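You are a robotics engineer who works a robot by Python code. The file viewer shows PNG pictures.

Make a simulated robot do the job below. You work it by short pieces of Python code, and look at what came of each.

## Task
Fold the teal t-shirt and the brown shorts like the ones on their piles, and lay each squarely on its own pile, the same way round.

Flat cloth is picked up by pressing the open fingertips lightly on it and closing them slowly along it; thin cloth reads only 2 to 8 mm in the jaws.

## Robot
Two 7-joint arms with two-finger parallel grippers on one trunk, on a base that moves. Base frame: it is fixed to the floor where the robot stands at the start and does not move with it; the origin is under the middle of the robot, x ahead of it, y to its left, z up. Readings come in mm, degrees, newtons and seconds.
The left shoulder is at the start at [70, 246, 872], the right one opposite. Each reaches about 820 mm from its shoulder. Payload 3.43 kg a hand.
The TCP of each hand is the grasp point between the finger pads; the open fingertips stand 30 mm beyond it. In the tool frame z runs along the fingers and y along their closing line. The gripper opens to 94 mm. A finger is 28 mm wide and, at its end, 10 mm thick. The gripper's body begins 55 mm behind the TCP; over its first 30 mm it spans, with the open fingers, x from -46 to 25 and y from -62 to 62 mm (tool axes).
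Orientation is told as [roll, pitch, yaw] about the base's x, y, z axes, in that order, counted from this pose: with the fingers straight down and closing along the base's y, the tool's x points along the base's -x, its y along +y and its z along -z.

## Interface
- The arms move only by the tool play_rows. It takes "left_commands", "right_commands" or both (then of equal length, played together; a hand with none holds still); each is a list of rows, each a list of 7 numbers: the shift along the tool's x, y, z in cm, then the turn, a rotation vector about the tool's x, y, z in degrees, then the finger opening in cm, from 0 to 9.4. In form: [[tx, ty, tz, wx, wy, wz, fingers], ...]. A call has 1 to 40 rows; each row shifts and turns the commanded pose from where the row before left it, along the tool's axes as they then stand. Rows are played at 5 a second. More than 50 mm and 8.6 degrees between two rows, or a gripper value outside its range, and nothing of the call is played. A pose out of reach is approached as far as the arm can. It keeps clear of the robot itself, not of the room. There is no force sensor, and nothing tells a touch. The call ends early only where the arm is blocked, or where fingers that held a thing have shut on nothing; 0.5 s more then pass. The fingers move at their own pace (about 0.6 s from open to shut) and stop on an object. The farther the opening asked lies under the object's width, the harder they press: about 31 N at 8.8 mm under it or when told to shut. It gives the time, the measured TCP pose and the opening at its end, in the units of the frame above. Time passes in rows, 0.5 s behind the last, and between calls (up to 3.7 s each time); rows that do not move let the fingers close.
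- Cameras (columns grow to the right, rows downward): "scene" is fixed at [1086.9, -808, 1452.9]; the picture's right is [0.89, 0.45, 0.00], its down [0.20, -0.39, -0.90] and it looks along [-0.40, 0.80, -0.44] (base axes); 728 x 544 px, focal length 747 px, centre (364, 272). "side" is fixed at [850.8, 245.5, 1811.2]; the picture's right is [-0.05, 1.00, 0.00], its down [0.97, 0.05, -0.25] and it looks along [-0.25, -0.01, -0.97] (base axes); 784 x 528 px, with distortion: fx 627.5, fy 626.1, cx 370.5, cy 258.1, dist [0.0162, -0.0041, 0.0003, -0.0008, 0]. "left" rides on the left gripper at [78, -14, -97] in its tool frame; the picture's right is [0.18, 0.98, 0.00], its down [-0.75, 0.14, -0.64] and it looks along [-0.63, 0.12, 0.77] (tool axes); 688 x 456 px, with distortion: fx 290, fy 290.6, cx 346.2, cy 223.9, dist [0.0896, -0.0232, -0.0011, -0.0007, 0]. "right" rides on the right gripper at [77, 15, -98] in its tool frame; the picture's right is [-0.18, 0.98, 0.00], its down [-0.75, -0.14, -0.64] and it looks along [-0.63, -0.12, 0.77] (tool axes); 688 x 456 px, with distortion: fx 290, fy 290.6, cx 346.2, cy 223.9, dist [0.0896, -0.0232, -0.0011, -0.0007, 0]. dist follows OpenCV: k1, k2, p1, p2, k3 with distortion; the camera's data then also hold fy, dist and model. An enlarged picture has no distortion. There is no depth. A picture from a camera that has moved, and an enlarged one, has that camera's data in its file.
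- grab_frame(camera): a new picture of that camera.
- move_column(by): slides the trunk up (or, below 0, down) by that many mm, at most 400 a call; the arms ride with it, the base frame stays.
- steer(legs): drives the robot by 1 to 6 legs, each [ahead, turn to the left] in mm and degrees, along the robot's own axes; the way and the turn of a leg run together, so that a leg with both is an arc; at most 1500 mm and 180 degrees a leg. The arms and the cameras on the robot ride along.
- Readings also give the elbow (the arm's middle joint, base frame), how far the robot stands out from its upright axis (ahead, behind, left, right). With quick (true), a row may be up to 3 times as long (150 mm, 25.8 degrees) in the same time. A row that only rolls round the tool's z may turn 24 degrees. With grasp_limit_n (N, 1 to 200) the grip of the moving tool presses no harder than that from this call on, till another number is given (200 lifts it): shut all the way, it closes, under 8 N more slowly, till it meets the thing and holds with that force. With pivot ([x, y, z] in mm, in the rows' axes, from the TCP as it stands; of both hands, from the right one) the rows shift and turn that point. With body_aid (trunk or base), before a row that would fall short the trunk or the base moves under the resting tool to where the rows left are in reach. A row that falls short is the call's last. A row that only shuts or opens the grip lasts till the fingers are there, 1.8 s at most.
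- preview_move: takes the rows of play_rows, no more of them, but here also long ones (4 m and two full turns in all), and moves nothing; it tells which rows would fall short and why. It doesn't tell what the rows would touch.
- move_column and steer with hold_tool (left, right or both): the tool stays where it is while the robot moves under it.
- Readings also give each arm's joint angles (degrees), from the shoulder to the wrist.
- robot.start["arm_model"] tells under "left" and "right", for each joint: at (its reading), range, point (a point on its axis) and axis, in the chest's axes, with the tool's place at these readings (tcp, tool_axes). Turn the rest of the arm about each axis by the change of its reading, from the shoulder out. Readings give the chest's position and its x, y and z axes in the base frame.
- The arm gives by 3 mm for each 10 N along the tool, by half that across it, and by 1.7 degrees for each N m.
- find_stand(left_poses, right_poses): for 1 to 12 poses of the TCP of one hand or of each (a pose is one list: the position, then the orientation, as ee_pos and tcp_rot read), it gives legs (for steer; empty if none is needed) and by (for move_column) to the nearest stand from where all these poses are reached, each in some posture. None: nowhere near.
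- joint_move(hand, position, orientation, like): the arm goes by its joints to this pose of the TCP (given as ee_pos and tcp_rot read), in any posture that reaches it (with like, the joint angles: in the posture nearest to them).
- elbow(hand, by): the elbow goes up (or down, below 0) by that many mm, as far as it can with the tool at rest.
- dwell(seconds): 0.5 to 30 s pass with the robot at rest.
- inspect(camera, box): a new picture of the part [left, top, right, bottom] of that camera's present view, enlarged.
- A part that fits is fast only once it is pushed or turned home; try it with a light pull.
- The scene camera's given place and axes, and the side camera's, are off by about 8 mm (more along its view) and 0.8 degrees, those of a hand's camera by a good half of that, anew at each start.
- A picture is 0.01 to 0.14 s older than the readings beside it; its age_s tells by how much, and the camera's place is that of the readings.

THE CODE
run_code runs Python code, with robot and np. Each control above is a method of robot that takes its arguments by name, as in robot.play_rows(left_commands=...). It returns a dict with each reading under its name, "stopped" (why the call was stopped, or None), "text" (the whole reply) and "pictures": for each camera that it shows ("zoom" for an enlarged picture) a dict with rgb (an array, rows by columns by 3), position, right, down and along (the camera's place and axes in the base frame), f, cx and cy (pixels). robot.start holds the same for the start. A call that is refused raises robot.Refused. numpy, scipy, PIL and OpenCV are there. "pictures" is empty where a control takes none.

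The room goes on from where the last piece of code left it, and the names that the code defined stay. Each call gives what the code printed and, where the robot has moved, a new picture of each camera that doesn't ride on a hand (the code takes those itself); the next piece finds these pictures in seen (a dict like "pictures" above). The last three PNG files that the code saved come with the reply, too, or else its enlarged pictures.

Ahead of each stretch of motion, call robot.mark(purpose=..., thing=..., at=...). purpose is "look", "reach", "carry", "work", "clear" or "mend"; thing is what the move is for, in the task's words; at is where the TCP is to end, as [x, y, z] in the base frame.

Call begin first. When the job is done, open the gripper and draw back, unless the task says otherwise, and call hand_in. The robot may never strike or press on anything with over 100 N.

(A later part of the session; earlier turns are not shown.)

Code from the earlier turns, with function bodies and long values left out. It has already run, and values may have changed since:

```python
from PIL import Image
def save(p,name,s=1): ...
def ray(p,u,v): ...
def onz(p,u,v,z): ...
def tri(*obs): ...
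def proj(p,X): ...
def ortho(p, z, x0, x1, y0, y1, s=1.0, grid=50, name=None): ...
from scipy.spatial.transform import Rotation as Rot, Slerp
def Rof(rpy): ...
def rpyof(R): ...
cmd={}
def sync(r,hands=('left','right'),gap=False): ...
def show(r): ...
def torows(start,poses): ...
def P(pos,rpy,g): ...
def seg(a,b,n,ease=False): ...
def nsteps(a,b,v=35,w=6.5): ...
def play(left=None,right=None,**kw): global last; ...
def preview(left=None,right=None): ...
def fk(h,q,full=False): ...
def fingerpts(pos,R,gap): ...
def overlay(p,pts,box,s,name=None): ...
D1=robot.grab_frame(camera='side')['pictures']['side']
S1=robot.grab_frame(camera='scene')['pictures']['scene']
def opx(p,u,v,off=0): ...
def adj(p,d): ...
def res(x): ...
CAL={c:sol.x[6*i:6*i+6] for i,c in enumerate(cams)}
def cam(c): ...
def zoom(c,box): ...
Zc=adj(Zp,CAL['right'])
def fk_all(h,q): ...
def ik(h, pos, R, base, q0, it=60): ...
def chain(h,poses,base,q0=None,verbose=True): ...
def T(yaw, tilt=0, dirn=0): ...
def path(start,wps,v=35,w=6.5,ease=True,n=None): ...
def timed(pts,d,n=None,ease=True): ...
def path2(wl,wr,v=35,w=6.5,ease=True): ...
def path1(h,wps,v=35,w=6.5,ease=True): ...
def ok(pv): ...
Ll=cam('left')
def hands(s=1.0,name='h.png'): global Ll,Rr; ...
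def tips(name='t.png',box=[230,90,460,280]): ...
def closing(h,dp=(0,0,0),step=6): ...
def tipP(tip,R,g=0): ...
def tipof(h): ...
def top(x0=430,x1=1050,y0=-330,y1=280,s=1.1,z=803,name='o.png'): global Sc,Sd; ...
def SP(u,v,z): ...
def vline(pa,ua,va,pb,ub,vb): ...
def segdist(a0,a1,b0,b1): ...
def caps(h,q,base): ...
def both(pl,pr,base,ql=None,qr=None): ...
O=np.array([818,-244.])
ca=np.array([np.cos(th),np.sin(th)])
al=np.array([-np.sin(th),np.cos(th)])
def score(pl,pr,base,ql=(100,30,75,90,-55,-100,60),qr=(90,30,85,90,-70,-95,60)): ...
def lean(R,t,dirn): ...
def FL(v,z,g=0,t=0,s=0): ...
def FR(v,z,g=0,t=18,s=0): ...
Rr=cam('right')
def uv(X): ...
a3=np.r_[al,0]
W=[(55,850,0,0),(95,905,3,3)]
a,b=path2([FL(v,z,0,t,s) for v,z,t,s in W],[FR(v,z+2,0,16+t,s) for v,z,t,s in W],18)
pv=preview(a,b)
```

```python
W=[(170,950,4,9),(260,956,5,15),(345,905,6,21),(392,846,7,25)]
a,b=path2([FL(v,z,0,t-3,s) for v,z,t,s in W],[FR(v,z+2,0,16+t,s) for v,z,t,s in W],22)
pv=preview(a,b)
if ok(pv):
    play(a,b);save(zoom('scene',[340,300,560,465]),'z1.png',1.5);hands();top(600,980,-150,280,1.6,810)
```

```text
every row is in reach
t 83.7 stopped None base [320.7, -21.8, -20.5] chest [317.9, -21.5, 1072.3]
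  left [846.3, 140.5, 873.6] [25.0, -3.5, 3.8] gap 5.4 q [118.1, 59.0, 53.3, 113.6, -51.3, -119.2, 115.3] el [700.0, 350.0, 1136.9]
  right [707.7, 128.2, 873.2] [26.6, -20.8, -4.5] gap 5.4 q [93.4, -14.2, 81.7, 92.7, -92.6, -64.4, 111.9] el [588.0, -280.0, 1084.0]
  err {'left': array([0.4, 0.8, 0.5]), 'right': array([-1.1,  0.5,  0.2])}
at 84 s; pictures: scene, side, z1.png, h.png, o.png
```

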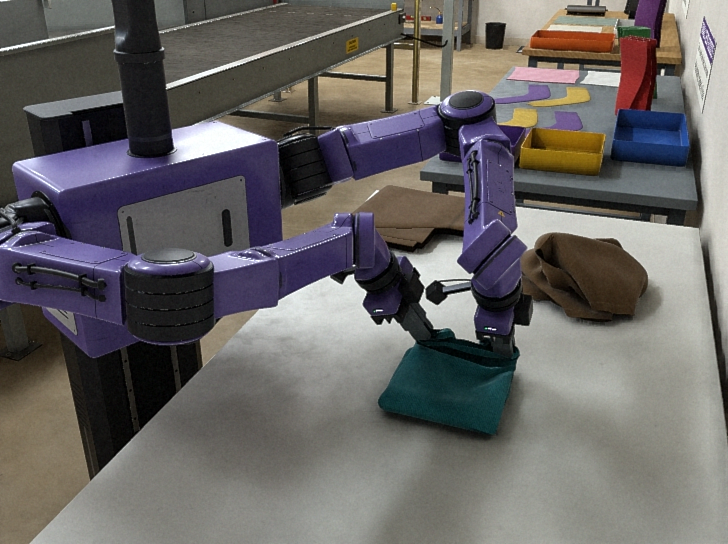

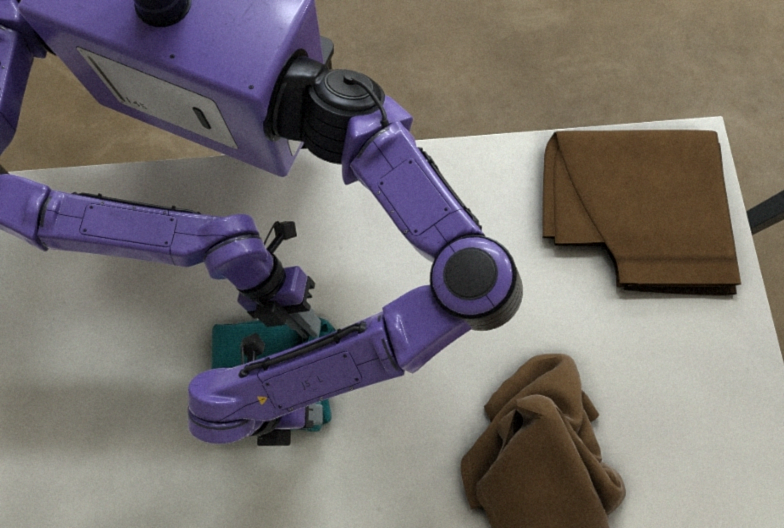

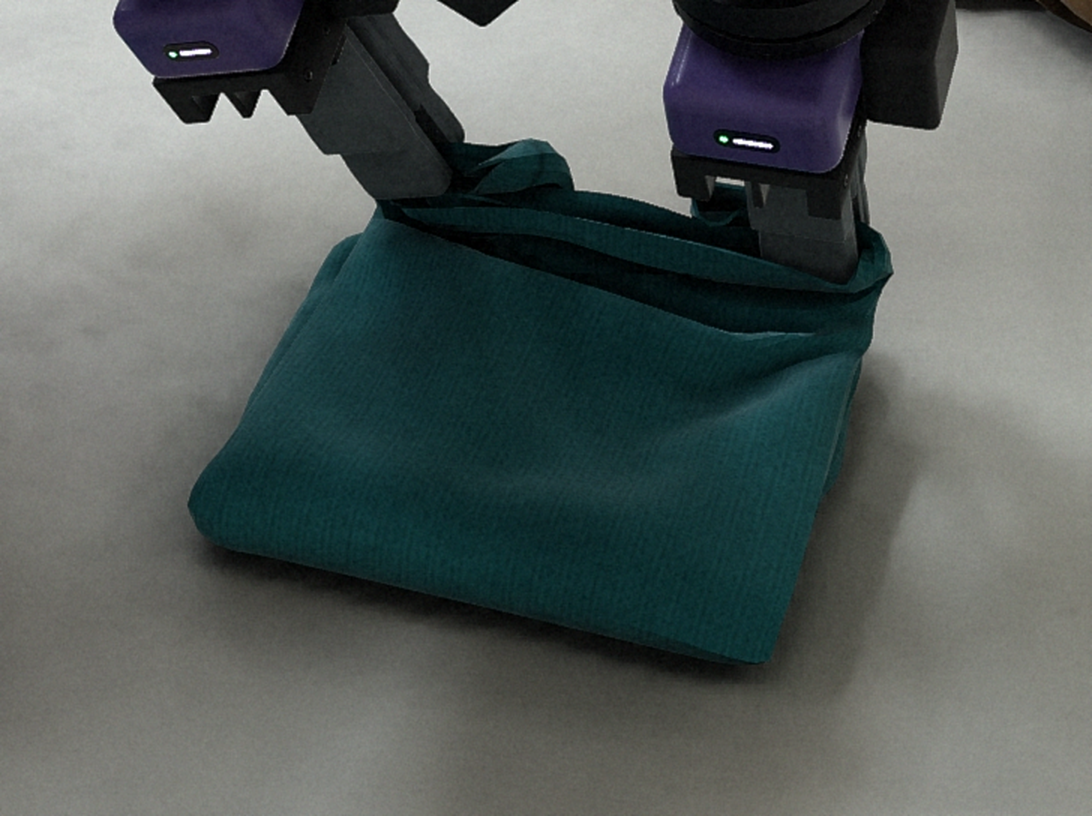

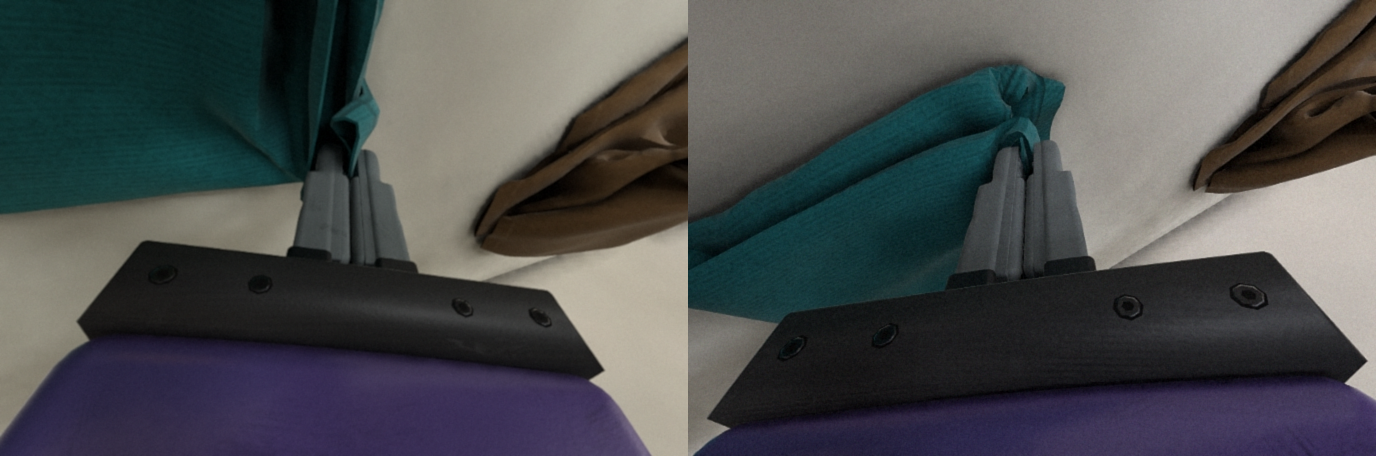

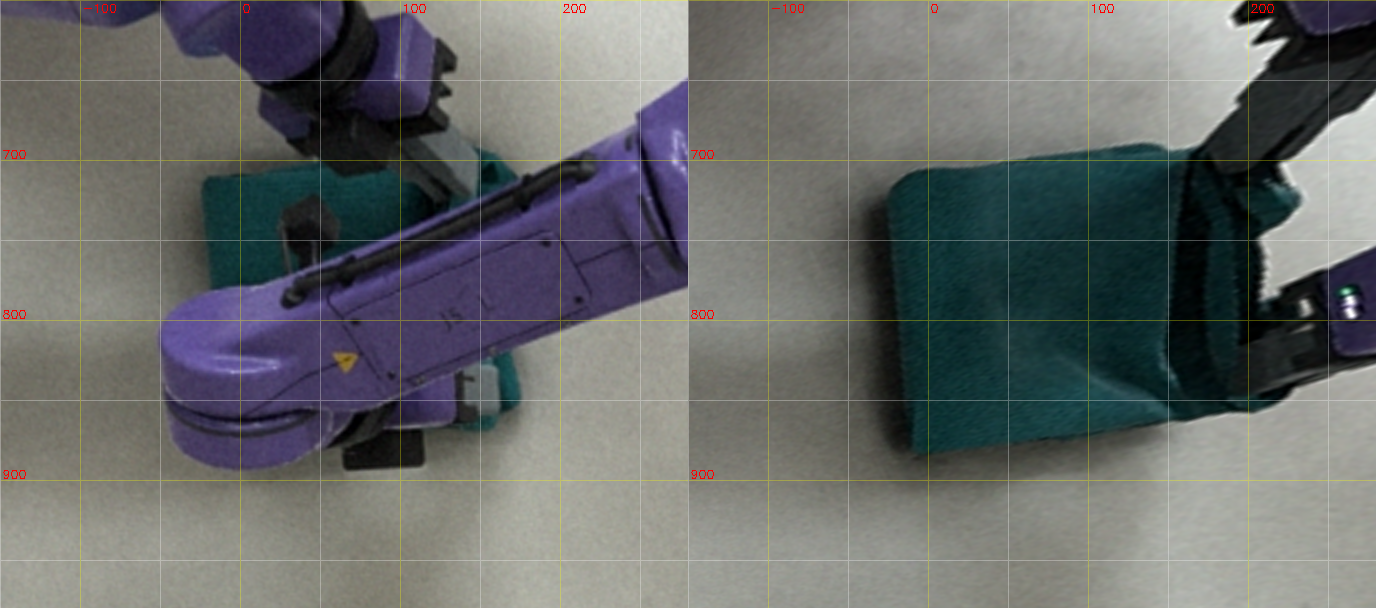

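```python
robot.mark(purpose='clear',thing='teal t-shirt',at=FL(330,930)[0].tolist())
def run2(stages):
    keep=dict(cmd);A=[];Bb=[]
    for wl,wr,v,e in stages:
        a,b=path2(wl,wr,v,ease=e);A+=a;Bb+=b;cmd['left'],cmd['right']=a[-1],b[-1]
    cmd.update(keep);return A,Bb
a,b=run2([([FL(385,836,0,3,22)],[FR(385,836,0,22,22)],8,False),
 ([FL(398,835,28,3,22)],[FR(398,835,28,22,22)],4,False),
 ([FL(432,834,28,3,22),FL(436,872,34,2,20),FL(300,925,50,0,8),FL(215,900,60,0,0)],[FR(432,832,28,22,22),FR(436,872,34,20,20),FR(300,927,50,17,8),FR(215,902,60,16,0)],22,True)])
pv=preview(a,b);print(len(a))
if ok(pv):
    play(a,b);save(zoom('scene',[340,300,560,465]),'z1.png',1.5);hands();top(600,980,-150,280,1.6,815)
```

```text
right hand would fall short: row 10, 11 (row 10: joint 2 at its end (1 is at the shoulder); short by 18.0 mm and 1.0 degrees; another posture of the arm reaches the last pose; with body_aid the robot looks for a place from which the rows are in reach)
23
at 84 s; pictures: scene, side
```

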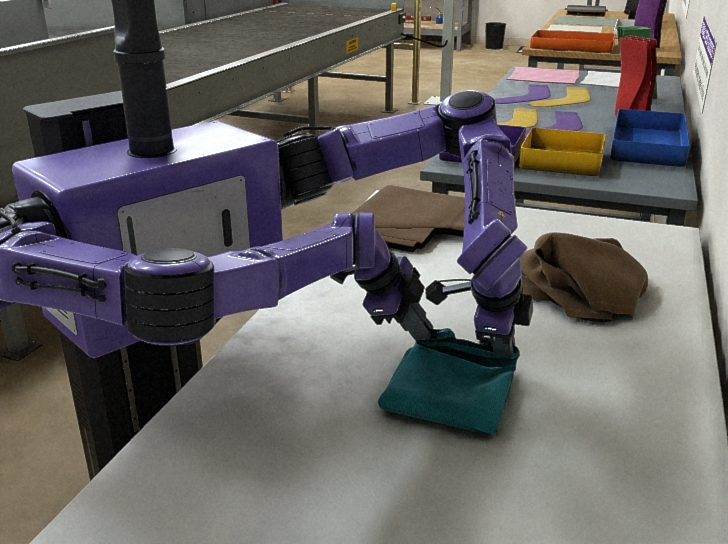

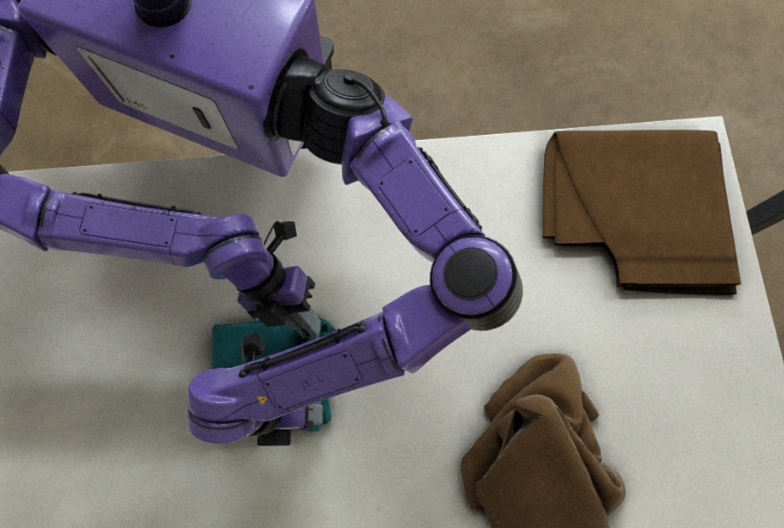

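```python
a,b=run2([([FL(385,837,0,3,25)],[FR(385,837,0,22,25)],8,False),
 ([FL(397,842,28,3,27)],[FR(397,842,28,22,27)],4,False),
 ([FL(430,843,28,3,33),FL(434,882,34,2,32),FL(300,925,50,0,12),FL(215,900,60,0,0)],[FR(430,841,28,21,33),FR(434,882,34,20,32),FR(300,927,50,17,12),FR(215,902,60,16,0)],22,True)])
pv=preview(a,b);print(len(a))
if ok(pv):
    play(a,b);save(zoom('scene',[340,300,560,465]),'z1.png',1.5);hands();top(600,980,-150,280,1.6,815)
```

```text
every row is in reach
22
t 88.7 stopped None base [320.7, -21.8, -20.5] chest [317.9, -21.6, 1070.9]
  left [863.4, -22.9, 929.9] [0.2, 0.0, 5.2] gap 58.3 q [113.7, 44.8, 68.6, 100.0, -43.4, -100.4, 107.9] el [731.0, 283.0, 1152.0]
  right [726.5, -36.1, 930.9] [-0.1, -15.9, 5.6] gap 58.3 q [106.1, 2.0, 84.6, 100.2, -62.5, -92.8, 100.7] el [566.0, -357.0, 1149.0]
  err {'left': array([-0.1,  0.8, -0.1]), 'right': array([-1.3,  0.5,  0.1])}
at 89 s; pictures: scene, side, z1.png, h.png, o.png
```

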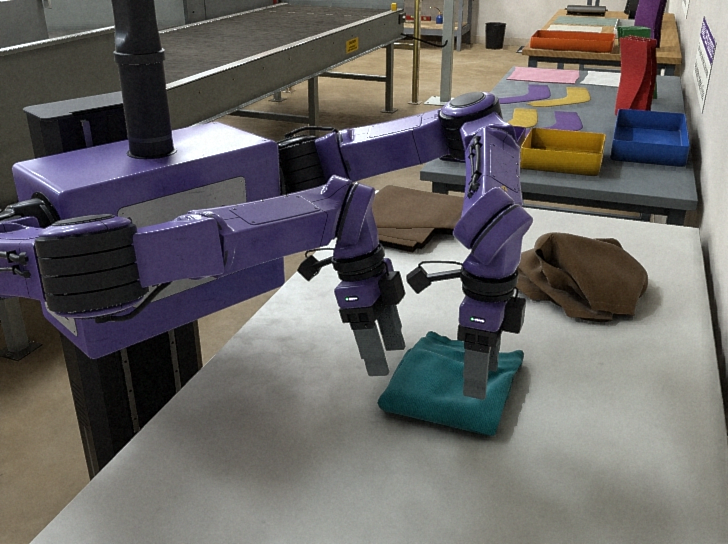

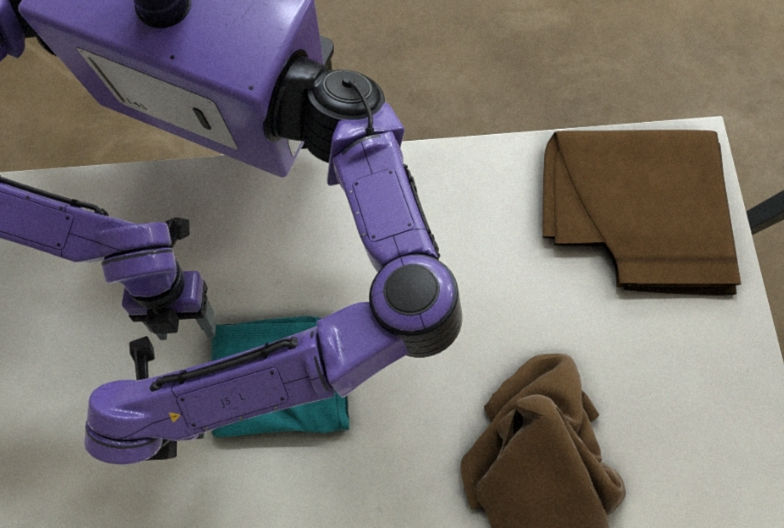

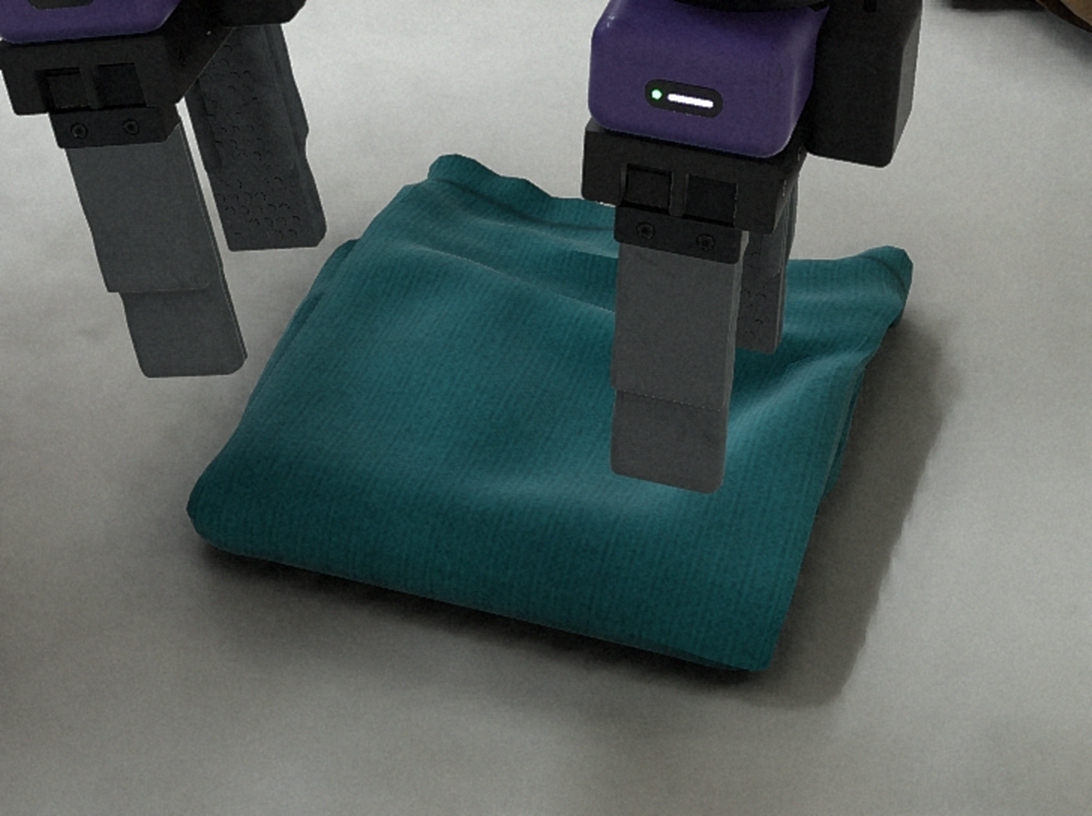

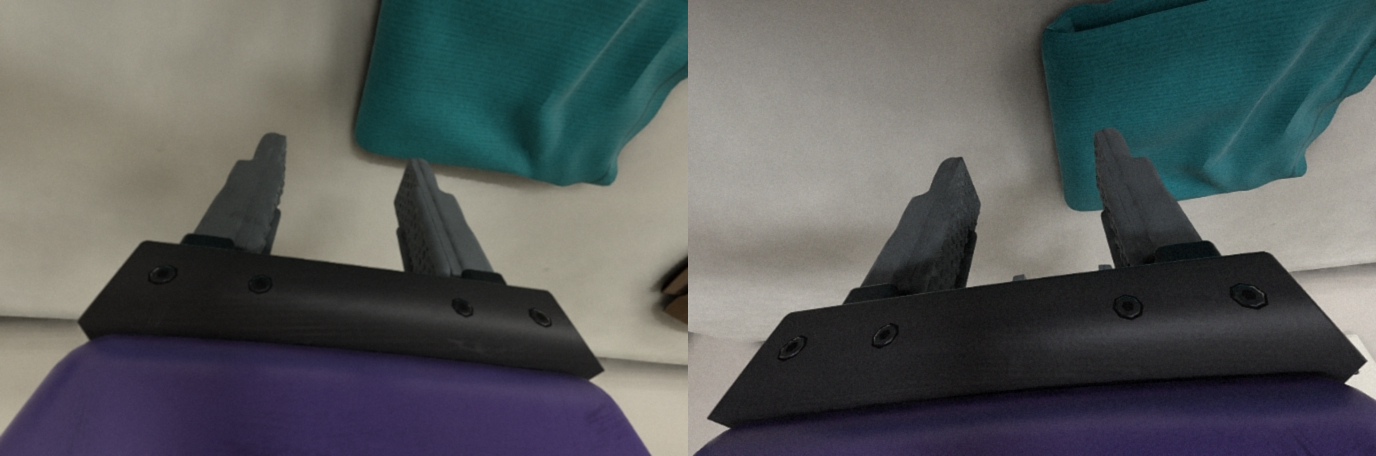

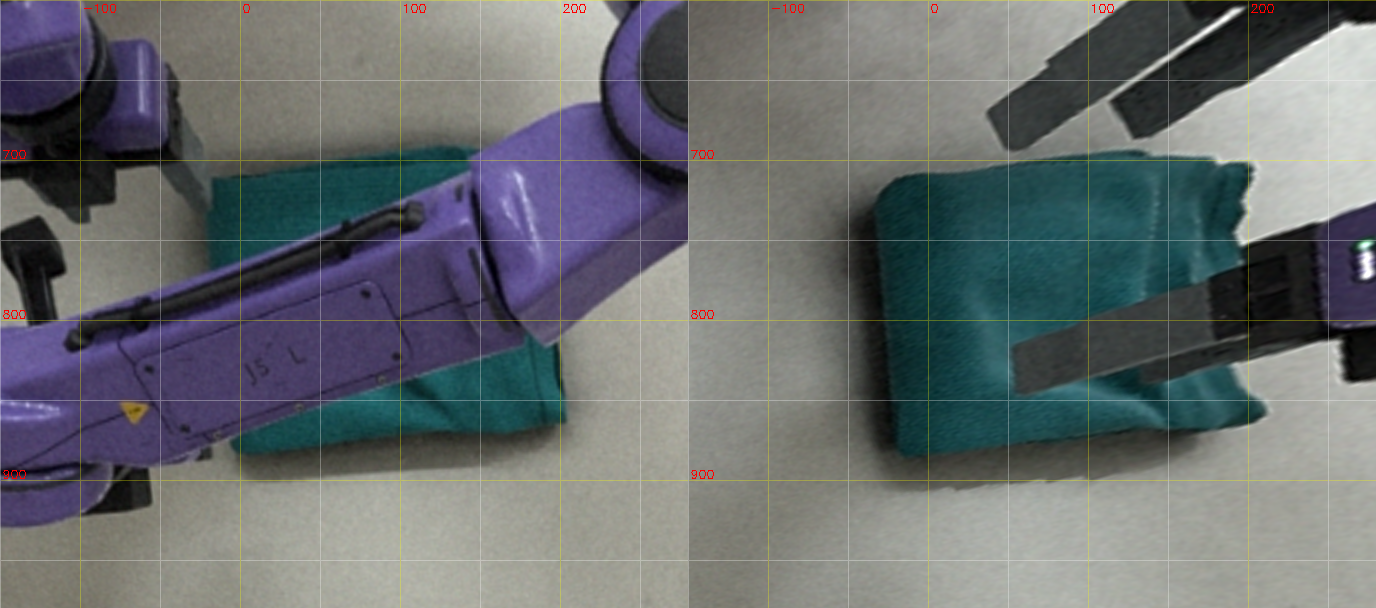

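```python
PO=np.array([571,-512.5]);ph=np.radians(-24.4);pd_=np.array([np.cos(ph),np.sin(ph)]);pn=np.array([-np.sin(ph),np.cos(ph)])
def PL(d,z,s,g=0,t=0,u=0): return tipP(np.r_[PO+d*pd_+(64+u)*pn,z],lean(T(65.6,t,65.6),s,-24.4),g)
def PR(d,z,s,g=0,t=16,u=0): return tipP(np.r_[PO+d*pd_+(-64+u)*pn,z],lean(T(65.6,t,65.6),s,-24.4),g)
for B,tl in [((320,-22,-20.5,1072),-0),((320,-22,-35,1072),0),((320,-22,-45,1072),0),((320,-22,-45,1072),-8),((320,-22,-35,1072),-16)]:
    print(B,tl)
    both([PL(215,1075,55,t=tl),PL(120,980,50,t=tl),PL(20,875,45,t=tl)],[PR(215,1075,55,t=tl+16),PR(120,980,50,t=tl+16),PR(20,875,45,t=tl+16)],B)
```

```text
(320, -22, -20.5, 1072) 0
[ 771. -533. 1092.] [ 715. -657. 1092.] err 90 0 clear 112 cam body ql [102, -23, 100, 44, -109, -76, 172] qr [102, 85, 97, 95, -66, -61, -67] elz 1158 1087
[ 686. -494.  999.] [ 630. -619.  999.] err 88 0 clear 84 cam body ql [71, -23, 114, 68, -134, -92, 172] qr [97, 104, 91, 117, -69, -54, -69] elz 1001 1067
[ 596. -454.  896.] [ 541. -578.  895.] err 88 0 clear 88 cam body ql [33, -23, 113, 87, -164, -99, 172] qr [92, 123, 79, 131, -73, -44, -79] elz 863 1061
(320, -22, -35, 1072) 0
[ 771. -533. 1092.] [ 715. -657. 1092.] err 41 0 clear 38 cam body ql [87, -23, 128, 44, -139, -97, 172] qr [92, 57, 108, 81, -69, -62, -69] elz 1077 1086
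[ 686. -494.  999.] [ 630. -619.  999.] err 58 0 clear 50 cam body ql [53, -23, 133, 77, -160, -110, 172] qr [83, 77, 105, 106, -73, -54, -66] elz 931 1068
[ 596. -454.  896.] [ 541. -578.  895.] err 70 0 clear 56 cam body ql [30, -23, 127, 90, -164, -114, 172] qr [73, 94, 98, 123, -78, -40, -71] elz 858 1073
(320, -22, -45, 1072) 0
[ 771. -533. 1092.] [ 715. -657. 1092.] err 36 0 clear 23 cam body ql [137, -23, 25, 51, -30, -62, 172] qr [90, 37, 112, 68, -70, -64, -74] elz 1244 1083
[ 686. -494.  999.] [ 630. -619.  999.] err 66 0 clear 40 cam body ql [148, -23, 30, 77, -25, -48, 172] qr [80, 57, 109, 96, -74, -58, -67] elz 1279 1051
[ 596. -454.  896.] [ 541. -578.  895.] err 99 0 clear 60 cam body ql [148, -23, 35, 92, -23, -36, 172] qr [69, 75, 105, 114, -80, -47, -68] elz 1280 1042
(320, -22, -45, 1072) -8
[ 773. -529. 1092.] [ 716. -653. 1092.] err 21 0 clear 20 cam body ql [143, -23, 23, 60, -31, -49, 172] qr [93, 38, 108, 73, -81, -63, -62] elz 1263 1092
[ 688. -491.  999.] [ 631. -615.  999.] err 51 0 clear 34 cam body ql [151, -23, 29, 82, -27, -38, 172] qr [84, 57, 105, 100, -87, -59, -53] elz 1287 1061
[ 598. -450.  896.] [ 542. -574.  896.] err 85 0 clear 52 cam body ql [150, -23, 35, 95, -26, -28, 172] qr [74, 75, 100, 119, -96, -50, -50] elz 1286 1048
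(320, -22, -35, 1072) -16
[ 775. -526. 1092.] [ 718. -649. 1092.] err 13 0 clear 15 cam wrist ql [133, -23, 40, 51, -48, -47, 172] qr [96, 56, 102, 90, -91, -67, -44] elz 1232 1098
[ 690. -487.  999.] [ 633. -611.  999.] err 44 0 clear 34 cam wrist ql [144, -23, 39, 76, -40, -34, 172] qr [89, 74, 99, 114, -96, -64, -37] elz 1268 1075
[ 600. -447.  895.] [ 543. -570.  896.] err 80 0 clear 53 cam body ql [144, -23, 43, 90, -39, -25, 172] qr [80, 91, 92, 131, -109, -54, -33] elz 1267 1069
at 89 s; pictures: none, as the robot has not moved
```

```python
def PL(d,z,s,g=0,t=-5,u=0): return tipP(np.r_[PO+d*pd_+(64+u)*pn,z],lean(T(65.6-180,t,65.6),s,-24.4),g)
def PR(d,z,s,g=0,t=8,u=0): return tipP(np.r_[PO+d*pd_+(-64+u)*pn,z],lean(T(65.6,t,65.6),s,-24.4),g)
def GL(v,z,g=0,t=-5,s=0): return tipP(SP(64,v,z),lean(T(5.4-180,t,5.4),s,95.4),g)
def GR(v,z,g=0,t=8,s=0): return tipP(SP(-64,v,z),lean(T(5.4,t,5.4),s,95.4),g)
both([GL(245,803,s=6),GL(250,1080,s=10)],[GR(245,803,s=6),GR(250,1080,s=10)],(320,-22,-20.5,1072),ql=[100,40,68,96,-57,-91,-80])
out=[]
for x in (200,250,300,350):
  for y in (-100,-150,-200,-250,-300,-350):
    for hd in (-65,-55,-45,-35,-25):
        B=(x,y,hd,1072)
        e=score([PL(215,1075,45),PL(20,875,40)],[PR(215,1075,45),PR(20,875,40)],B,ql=(100,20,75,90,-55,-100,0),qr=(90,30,85,90,-70,-95,0))
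        colx=x-60*np.cos(np.radians(hd))-115*np.sin(np.radians(hd));coly=y-60*np.sin(np.radians(hd))+115*np.cos(np.radians(hd))
        gap=407-0.128*coly-colx
        if e[0]<3 and e[2]>6: out.append((y,round(e[2]),round(e[1]),round(gap),B))
for o in sorted(out)[::-1][:25]: print(o)
```

```text
[862.   3. 833.] [727. -10. 833.] err 0 0 clear 54 body body ql [103, 45, 65, 98, -50, -97, -75] qr [92, -2, 80, 93, -69, -84, 95] elz 1110 1079
[ 861.    6. 1109.] [ 727.   -7. 1109.] err 0 0 clear 41 fore wrist ql [135, 35, 63, 82, -2, -138, -61] qr [118, -2, 99, 80, -31, -109, 96] elz 1240 1211
(-100, 26, 54, 115, (250, -100, -45, 1072))
(-100, 26, 54, 45, (300, -100, -55, 1072))
(-100, 20, 54, -22, (350, -100, -65, 1072))
(-100, 19, 54, -5, (350, -100, -55, 1072))
(-100, 17, 54, 187, (200, -100, -35, 1072))
(-100, 17, 54, 65, (300, -100, -45, 1072))
(-100, 16, 54, 137, (250, -100, -35, 1072))
(-100, 14, 54, 165, (200, -100, -45, 1072))
(-100, 12, 54, 95, (250, -100, -55, 1072))
(-100, 10, 54, 15, (350, -100, -45, 1072))
(-100, 9, 54, 28, (300, -100, -65, 1072))
(-100, 8, 54, 87, (300, -100, -35, 1072))
(-150, 25, 54, 171, (200, -150, -45, 1072))
(-150, 20, 54, 193, (200, -150, -35, 1072))
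(-150, 20, 54, 121, (250, -150, -45, 1072))
(-150, 15, 54, 52, (300, -150, -55, 1072))
(-150, 14, 54, 102, (250, -150, -55, 1072))
(-150, 12, 54, 2, (350, -150, -55, 1072))
(-150, 11, 54, 71, (300, -150, -45, 1072))
(-150, 10, 54, 215, (200, -150, -25, 1072))
(-150, 10, 54, 143, (250, -150, -35, 1072))
(-150, 10, 54, -16, (350, -150, -65, 1072))
(-150, 7, 54, 34, (300, -150, -65, 1072))
(-200, 15, 54, 199, (200, -200, -35, 1072))
(-200, 14, 54, 178, (200, -200, -45, 1072))
at 89 s; pictures: none, as the robot has not moved
```

```python
def drive(B,legs):
    x,y,h,z=B
    for d,t in legs:
        m=np.radians(h+t/2);k=np.sinc(t/360)
        x+=d*k*np.cos(m);y+=d*k*np.sin(m);h+=t
    return (x,y,h,z)
def colgap(B):
    x,y,hd,_=B;c,s=np.cos(np.radians(hd)),np.sin(np.radians(hd))
    return min(407-0.128*(y+a*s+b*c)-(x+a*c-b*s) for a,b in((-55,115),(-55,-115),(-280,115),(-280,-115)))
B0=(320.7,-21.8,-20.5,1072)
for legs in ([[0,-25]],[[0,-30]],[[-60,-30]],[[-100,-30]],[[-100,-10],[120,-20]],[[-140,0],[0,-35],[150,5]]):
    B=drive(B0,legs);print(legs,np.round(B),round(colgap(B)))
    both([PL(215,1075,45),PL(20,875,45)],[PR(215,1075,45),PR(20,875,45)],B,ql=(100,20,75,90,-55,-100,0),qr=(90,30,85,90,-70,-95,0))
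```

```text
[[0, -25]] [ 321.  -22.  -46. 1072.] 30
[ 775. -532. 1096.] [ 720. -655. 1096.] err 0 0 clear 54 body body ql [114, -7, 78, 47, -77, -94, 13] qr [96, 30, 109, 61, -73, -78, -62] elz 1182 1108
[ 597. -451.  896.] [ 542. -574.  896.] err 0 0 clear 54 body body ql [112, -10, 66, 89, -81, -96, 61] qr [71, 74, 103, 119, -96, -51, -51] elz 1164 1042
[[0, -30]] [ 321.  -22.  -50. 1072.] 21
[ 775. -532. 1096.] [ 720. -655. 1096.] err 0 0 clear 54 body body ql [116, 3, 76, 58, -76, -96, 19] qr [96, 19, 111, 51, -73, -78, -67] elz 1192 1113
[ 597. -451.  896.] [ 542. -574.  896.] err 0 0 clear 54 body body ql [113, -4, 64, 94, -80, -98, 65] qr [71, 64, 104, 114, -95, -54, -52] elz 1171 1029
[[-60, -30]] [ 272.   13.  -50. 1072.] 64
[ 775. -532. 1096.] [ 720. -655. 1096.] err 0 21 clear 47 body body ql [110, -8, 79, 31, -80, -89, 1] qr [99, 0, 118, 17, -77, -75, -84] elz 1162 1149
[ 597. -451.  896.] [ 542. -574.  896.] err 0 0 clear 54 body body ql [108, -1, 65, 86, -86, -95, 55] qr [68, 53, 111, 100, -94, -58, -58] elz 1148 1006
[[-100, -30]] [ 240.   36.  -50. 1072.] 94
[ 775. -532. 1096.] [ 720. -655. 1096.] err 18 50 clear 51 body body ql [105, -20, 86, 2, -88, -81, -18] qr [100, -3, 110, 10, -71, -66, -91] elz 1144 1120
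[ 597. -451.  896.] [ 542. -574.  896.] err 140 106 clear 99 body body ql [90, -23, 102, 2, -86, -91, -13] qr [87, 2, 118, 2, -59, -89, -105] elz 1072 1072
[[-100, -10], [120, -20]] [ 321.  -56.  -50. 1072.] 24
[ 775. -532. 1096.] [ 720. -655. 1096.] err 0 0 clear 54 body body ql [119, 11, 76, 71, -75, -98, 24] qr [96, 22, 109, 62, -75, -78, -58] elz 1205 1110
[ 597. -451.  896.] [ 542. -574.  896.] err 0 0 clear 54 body body ql [116, -1, 64, 103, -79, -100, 71] qr [72, 65, 103, 120, -101, -55, -44] elz 1185 1031
[[-140, 0], [0, -35], [150, 5]] [ 280.  -93.  -50. 1072.] 70
[ 775. -532. 1096.] [ 720. -655. 1096.] err 0 0 clear 54 body body ql [119, 21, 76, 80, -77, -97, 22] qr [97, 15, 108, 57, -78, -77, -55] elz 1203 1115
[ 597. -451.  896.] [ 542. -574.  896.] err 0 0 clear 54 body body ql [115, 10, 63, 113, -84, -101, 71] qr [74, 56, 100, 119, -106, -60, -33] elz 1184 1026
at 89 s; pictures: none, as the robot has not moved
```

```python
def inbase(p,u,v,B):
    o,d=ray(p,u,v);R=Rot.from_euler('z',-B[2],degrees=True).as_matrix()[:2,:2]
    o=R@(o[:2]-B[:2]);d=R@d[:2];return o,d/np.linalg.norm(d)
def cross2(L):
    A=np.zeros((2,2));b=np.zeros(2)
    for o,d in L: M=np.eye(2)-np.outer(d,d);A+=M;b+=M@o
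    X=np.linalg.solve(A,b);return X,[round(float(abs(np.cross(np.r_[d,0],np.r_[X-o,0])[2])),1) for o,d in L]
Ss=adj(S1,CAL['scene']);Dd=adj(D1,CAL['side'])
print(cross2([inbase(Ss,90,455,np.array([-1,0,0.])),inbase(Ss,144,400,np.array([198,0,0.])),inbase(Ss,199,350,np.array([318,-22,-20.5])),inbase(Dd,346,70,np.array([-1,0,0.])),inbase(Dd,338,120,np.array([198,0,0.]))]))
Image.fromarray(np.hstack([S1['rgb'][250:544,0:250],cam('scene')['rgb'][250:544,0:250]])).resize((1250,735)).save('z1.png')
Image.fromarray(D1['rgb'][0:200,180:420]).resize((960,800)).save('z2.png')
```

```text
(array([-91. , 117.7]), [1.6, 1.2, 3.6, 3.2, 2.0])
at 89 s; pictures: z1.png, z2.png
```

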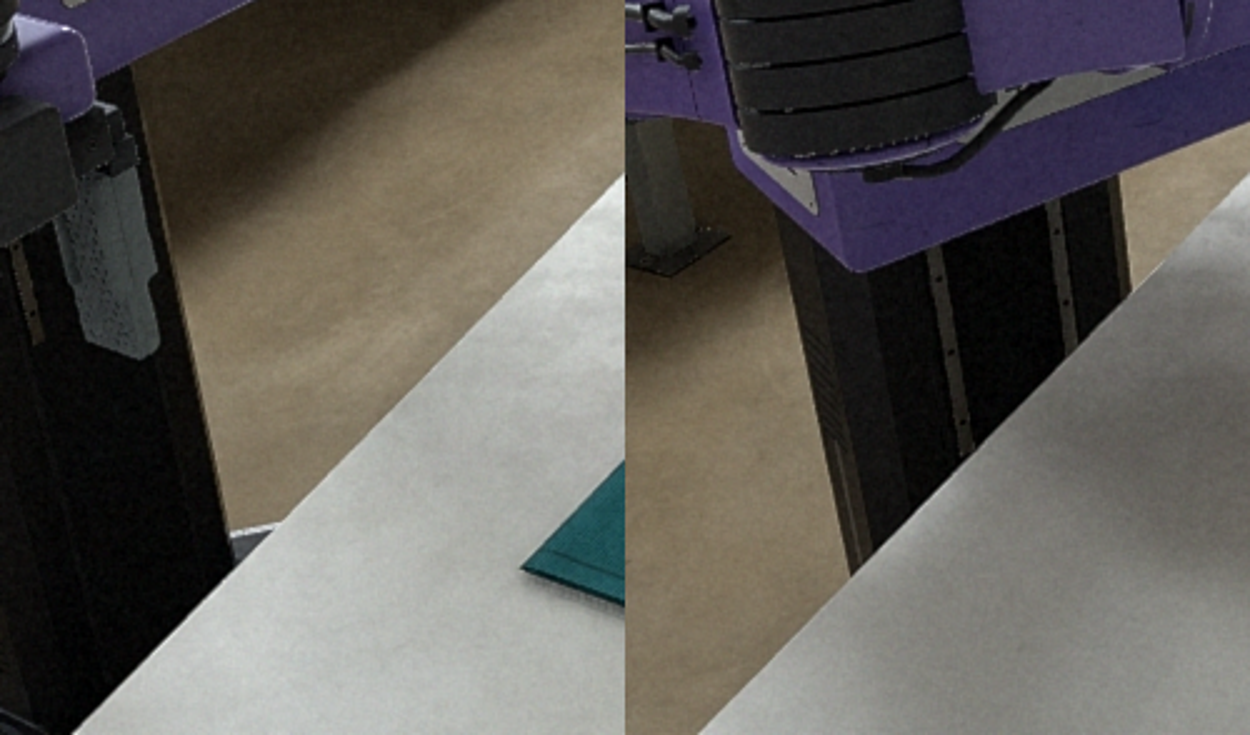

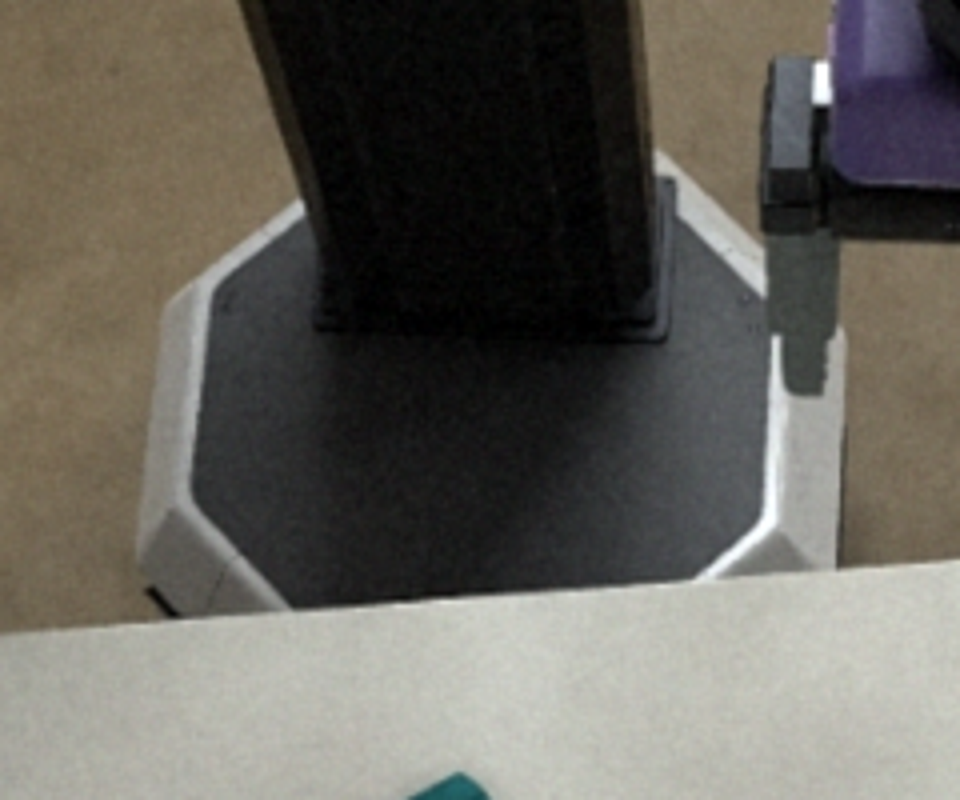

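```python
print('fold edge',uv(onz(Ll,358,130,810)),uv(onz(Ll,376,30,810)),uv(onz(Rr,1043-688,50,810)),uv(onz(Rr,1066-688,200,810)))
def GL(v,z,g=0,t=-5,s=0,yaw=5.4-180): return tipP(SP(62,v,z),lean(T(yaw,t,5.4),s,95.4),g)
def GR(v,z,g=0,t=8,s=0): return tipP(SP(-62,v,z),lean(T(5.4,t,5.4),s,95.4),g)
wl=[GL(228,882,56,-2,0,-55),GL(238,866,56,-4,3,-115),GL(246,848,56,-5,6)]
wr=[GR(228,884,56,16,0),GR(238,868,56,14,3),GR(246,850,56,8,6)]
a=timed([cmd['left']]+wl,[1,1,1],14);b=timed([cmd['right']]+wr,[1,1,1],14)
pv=preview(a,b)
if ok(pv):
    robot.mark(purpose='reach',thing='teal t-shirt',at=GL(246,803)[0].tolist())
    play(a,b,quick=True);hands()
```

```text
fold edge [ 75.9 228.3] [ 13.9 226.2] [-75.1 227.7] [ 75.2 229.3]
every row is in reach
t 92.1 stopped None base [320.7, -21.8, -20.5] chest [317.7, -21.7, 1075.0]
  left [858.9, 5.2, 877.7] [-5.9, -4.9, -174.4] gap 55.4 q [82.3, 48.0, 98.1, 98.7, -47.9, -124.5, -60.0] el [738.0, 293.0, 1050.0]
  right [728.0, -8.3, 879.6] [6.0, -8.1, 4.5] gap 55.1 q [96.5, -2.0, 83.5, 92.6, -63.2, -88.7, 95.5] el [580.0, -340.0, 1105.0]
  err {'left': array([-0.6,  1.3, -0. ]), 'right': array([-1.3,  0.1,  0.1])}
at 92 s; pictures: scene, side, h.png
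```

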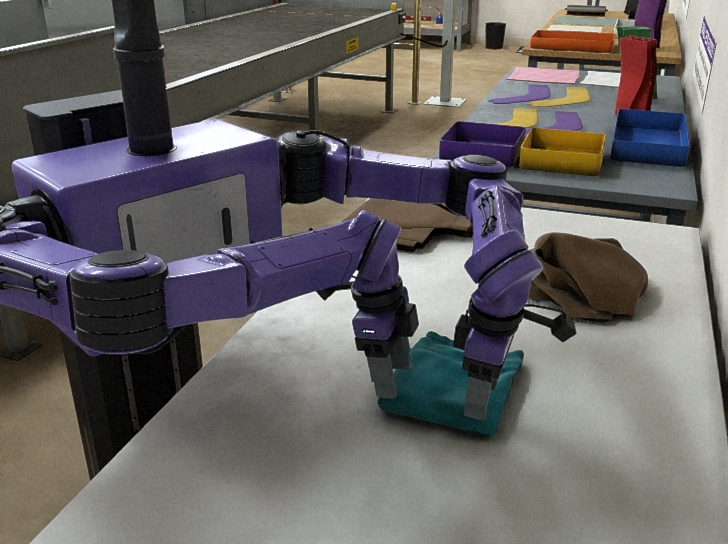

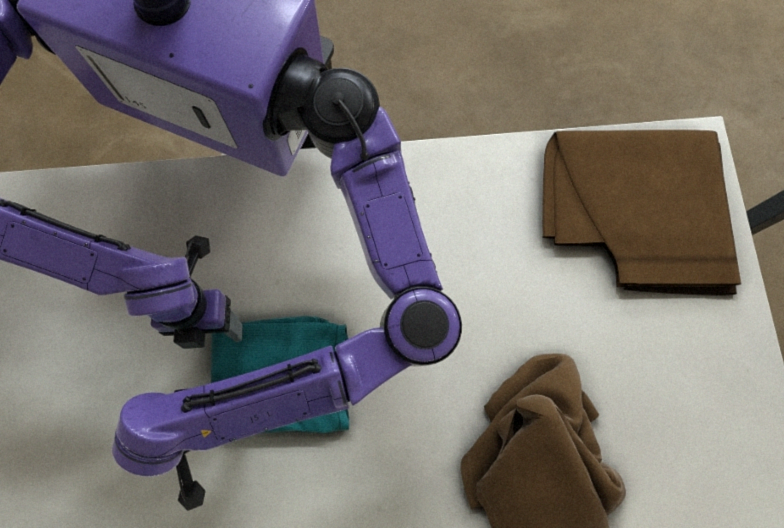

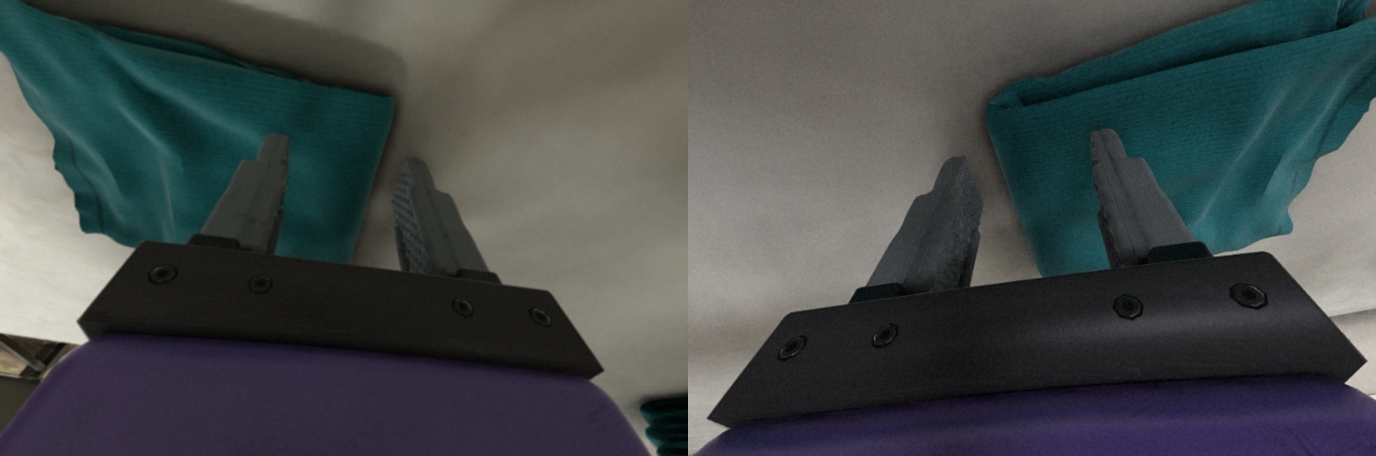

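```python
a,b=path2([GL(246,804,56,s=6)],[GR(246,804.5,56,s=6)],12)
play(a,b);tips('t0.png')
gs=[50,44,38,32,26,20,14,0,0,0]
fr=[min(1,(56-g)/44) for g in gs]
a=[GL(246+20*f,804.3,g,s=6+9*f) for g,f in zip(gs,fr)];b=[GR(246+20*f,804.8,g,s=6+9*f) for g,f in zip(gs,fr)]
robot.mark(purpose='carry',thing='teal t-shirt',at=PR(20,875,45)[0].tolist())
play(a,b);tips();save(zoom('scene',[360,340,540,460]),'z1.png',1.4)
```

```text
t 93.5 stopped None base [320.7, -21.8, -20.5] chest [316.9, -21.8, 1073.3]
  left [858.9, 4.9, 835.8] [-6.0, -4.8, -174.2] gap 55.4 q [77.9, 47.6, 97.3, 97.8, -54.8, -118.9, -63.7] el [737.0, 292.0, 1031.0]
  right [727.1, -8.1, 835.9] [6.3, -8.2, 4.4] gap 55.4 q [92.6, -2.5, 79.9, 92.1, -69.0, -84.2, 94.5] el [581.0, -339.0, 1081.0]
  err {'left': array([-0.6,  1. ,  2.1]), 'right': array([-2.2,  0.3,  1.9])}
t 95.7 stopped None base [320.7, -21.8, -20.5] chest [316.0, -22.1, 1071.5]
  left [857.0, 18.7, 838.0] [-15.0, -4.5, -173.2] gap 10.4 q [83.0, 45.1, 90.7, 95.7, -48.7, -127.4, -57.1] el [743.0, 279.0, 1045.0]
  right [725.6, 6.5, 837.1] [14.9, -8.1, 3.2] gap 7.9 q [88.7, 0.2, 82.7, 93.4, -72.0, -78.0, 91.3] el [578.0, -352.0, 1061.0]
  err {'left': array([-1. , -0.5,  4.8]), 'right': array([-2.2, -0.4,  3.6])}
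at 96 s; pictures: scene, side, t0.png, t.png, z1.png
```

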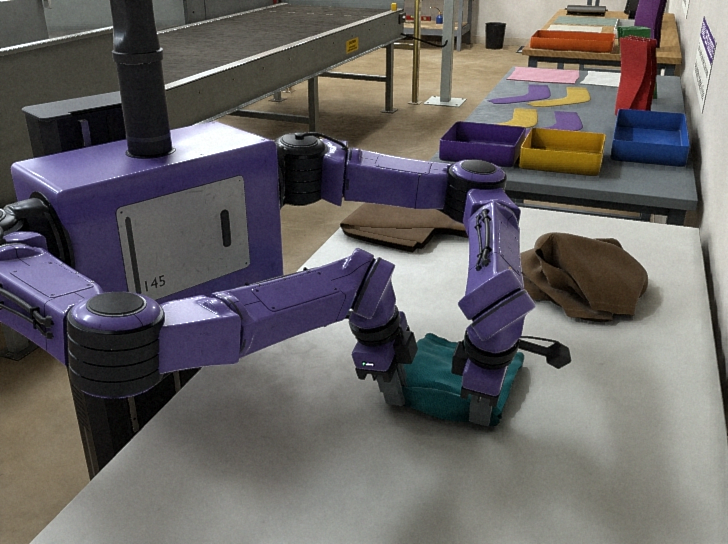

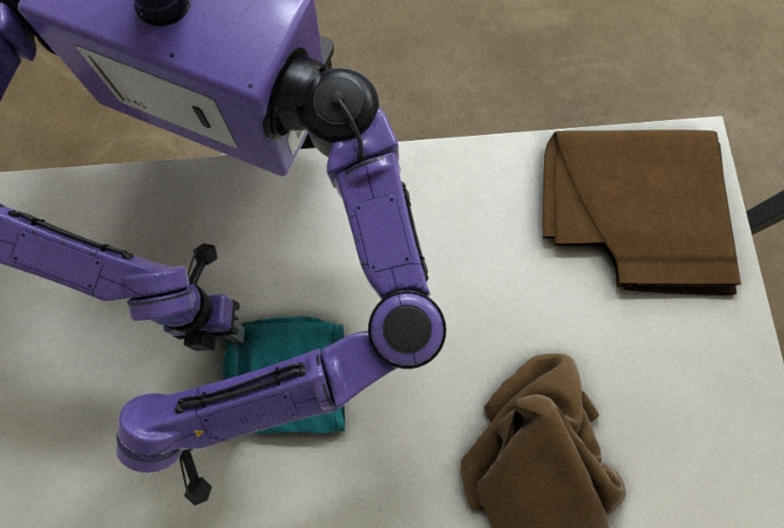

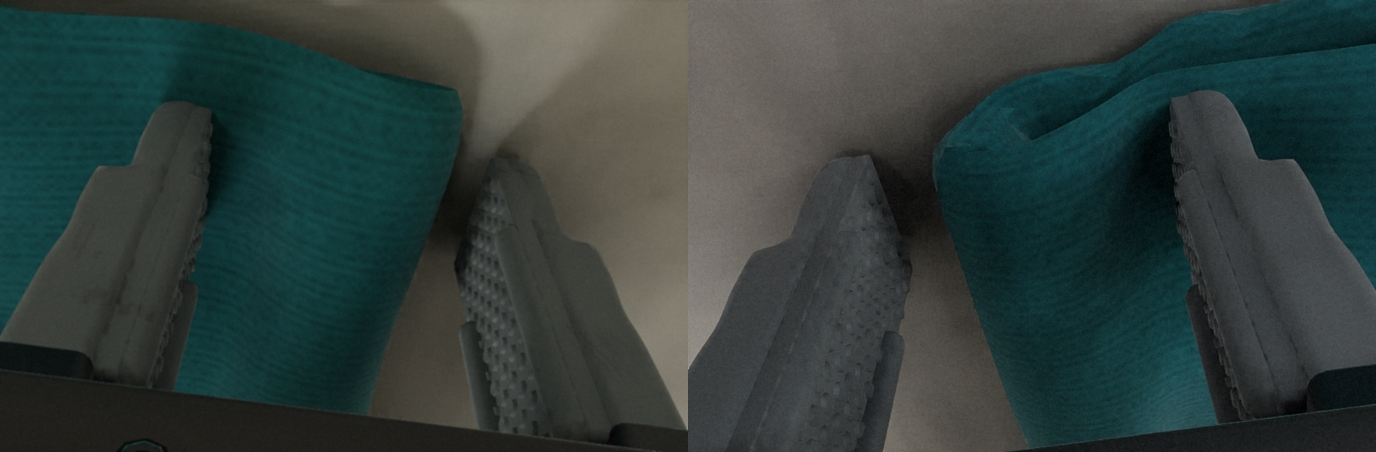

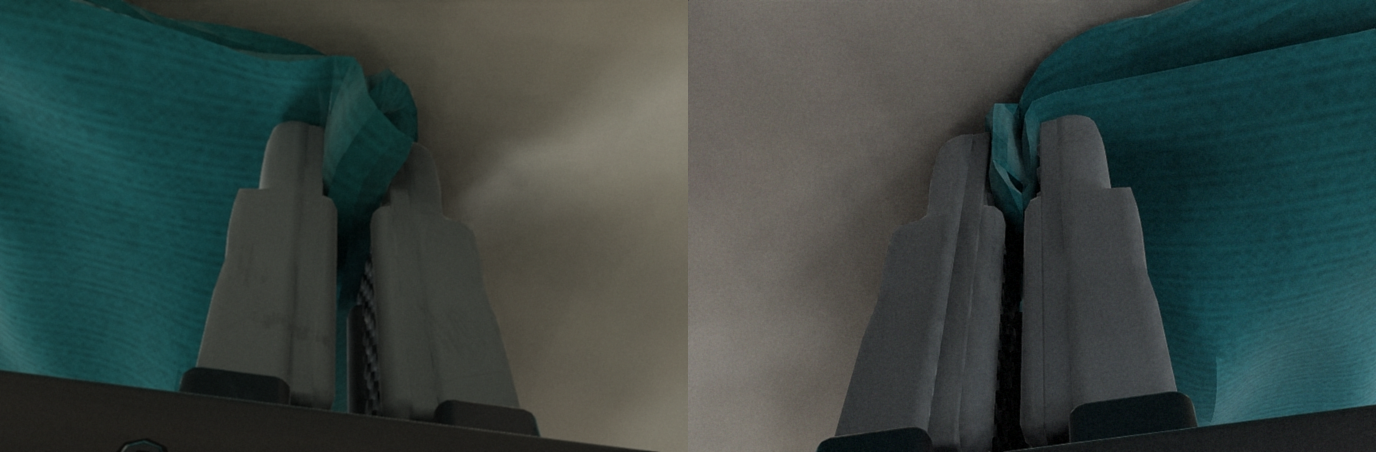

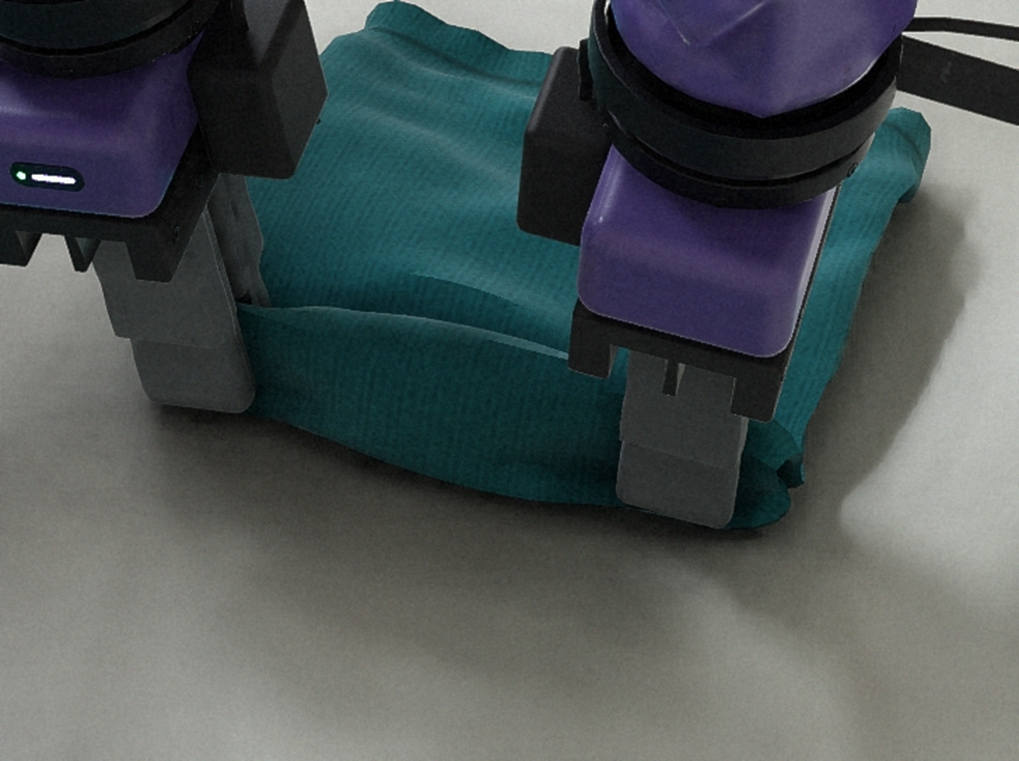

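```python
a,b=path2([GL(280,880,0,s=14),GL(280,990,0,s=6),GL(255,1085,0,s=-4)],[GR(280,880,0,s=14),GR(280,990,0,s=6),GR(255,1085,0,s=-4)],22)
pv=preview(a,b)
if ok(pv):
    play(a,b);Zs=zoom('scene',[330,100,600,330]);save(Zs,'z1.png',1.4);hands()
```

```text
every row is in reach
t 99.5 stopped None base [320.7, -21.8, -20.5] chest [317.9, -21.8, 1071.8]
  left [858.0, 18.7, 1114.9] [4.0, -5.0, -175.0] gap 9.7 q [115.4, 47.8, 93.9, 88.5, -9.7, -143.1, -50.9] el [720.0, 299.0, 1167.0]
  right [726.3, 5.7, 1114.7] [-4.0, -8.1, 6.0] gap 7.6 q [125.1, -12.1, 95.4, 69.3, -23.9, -121.7, 100.2] el [539.0, -272.0, 1234.0]
  err {'left': array([-0.1,  0.7,  0.1]), 'right': array([-1.6, -0. ,  0.1])}
at 101 s; pictures: scene, side, z1.png, h.png
```

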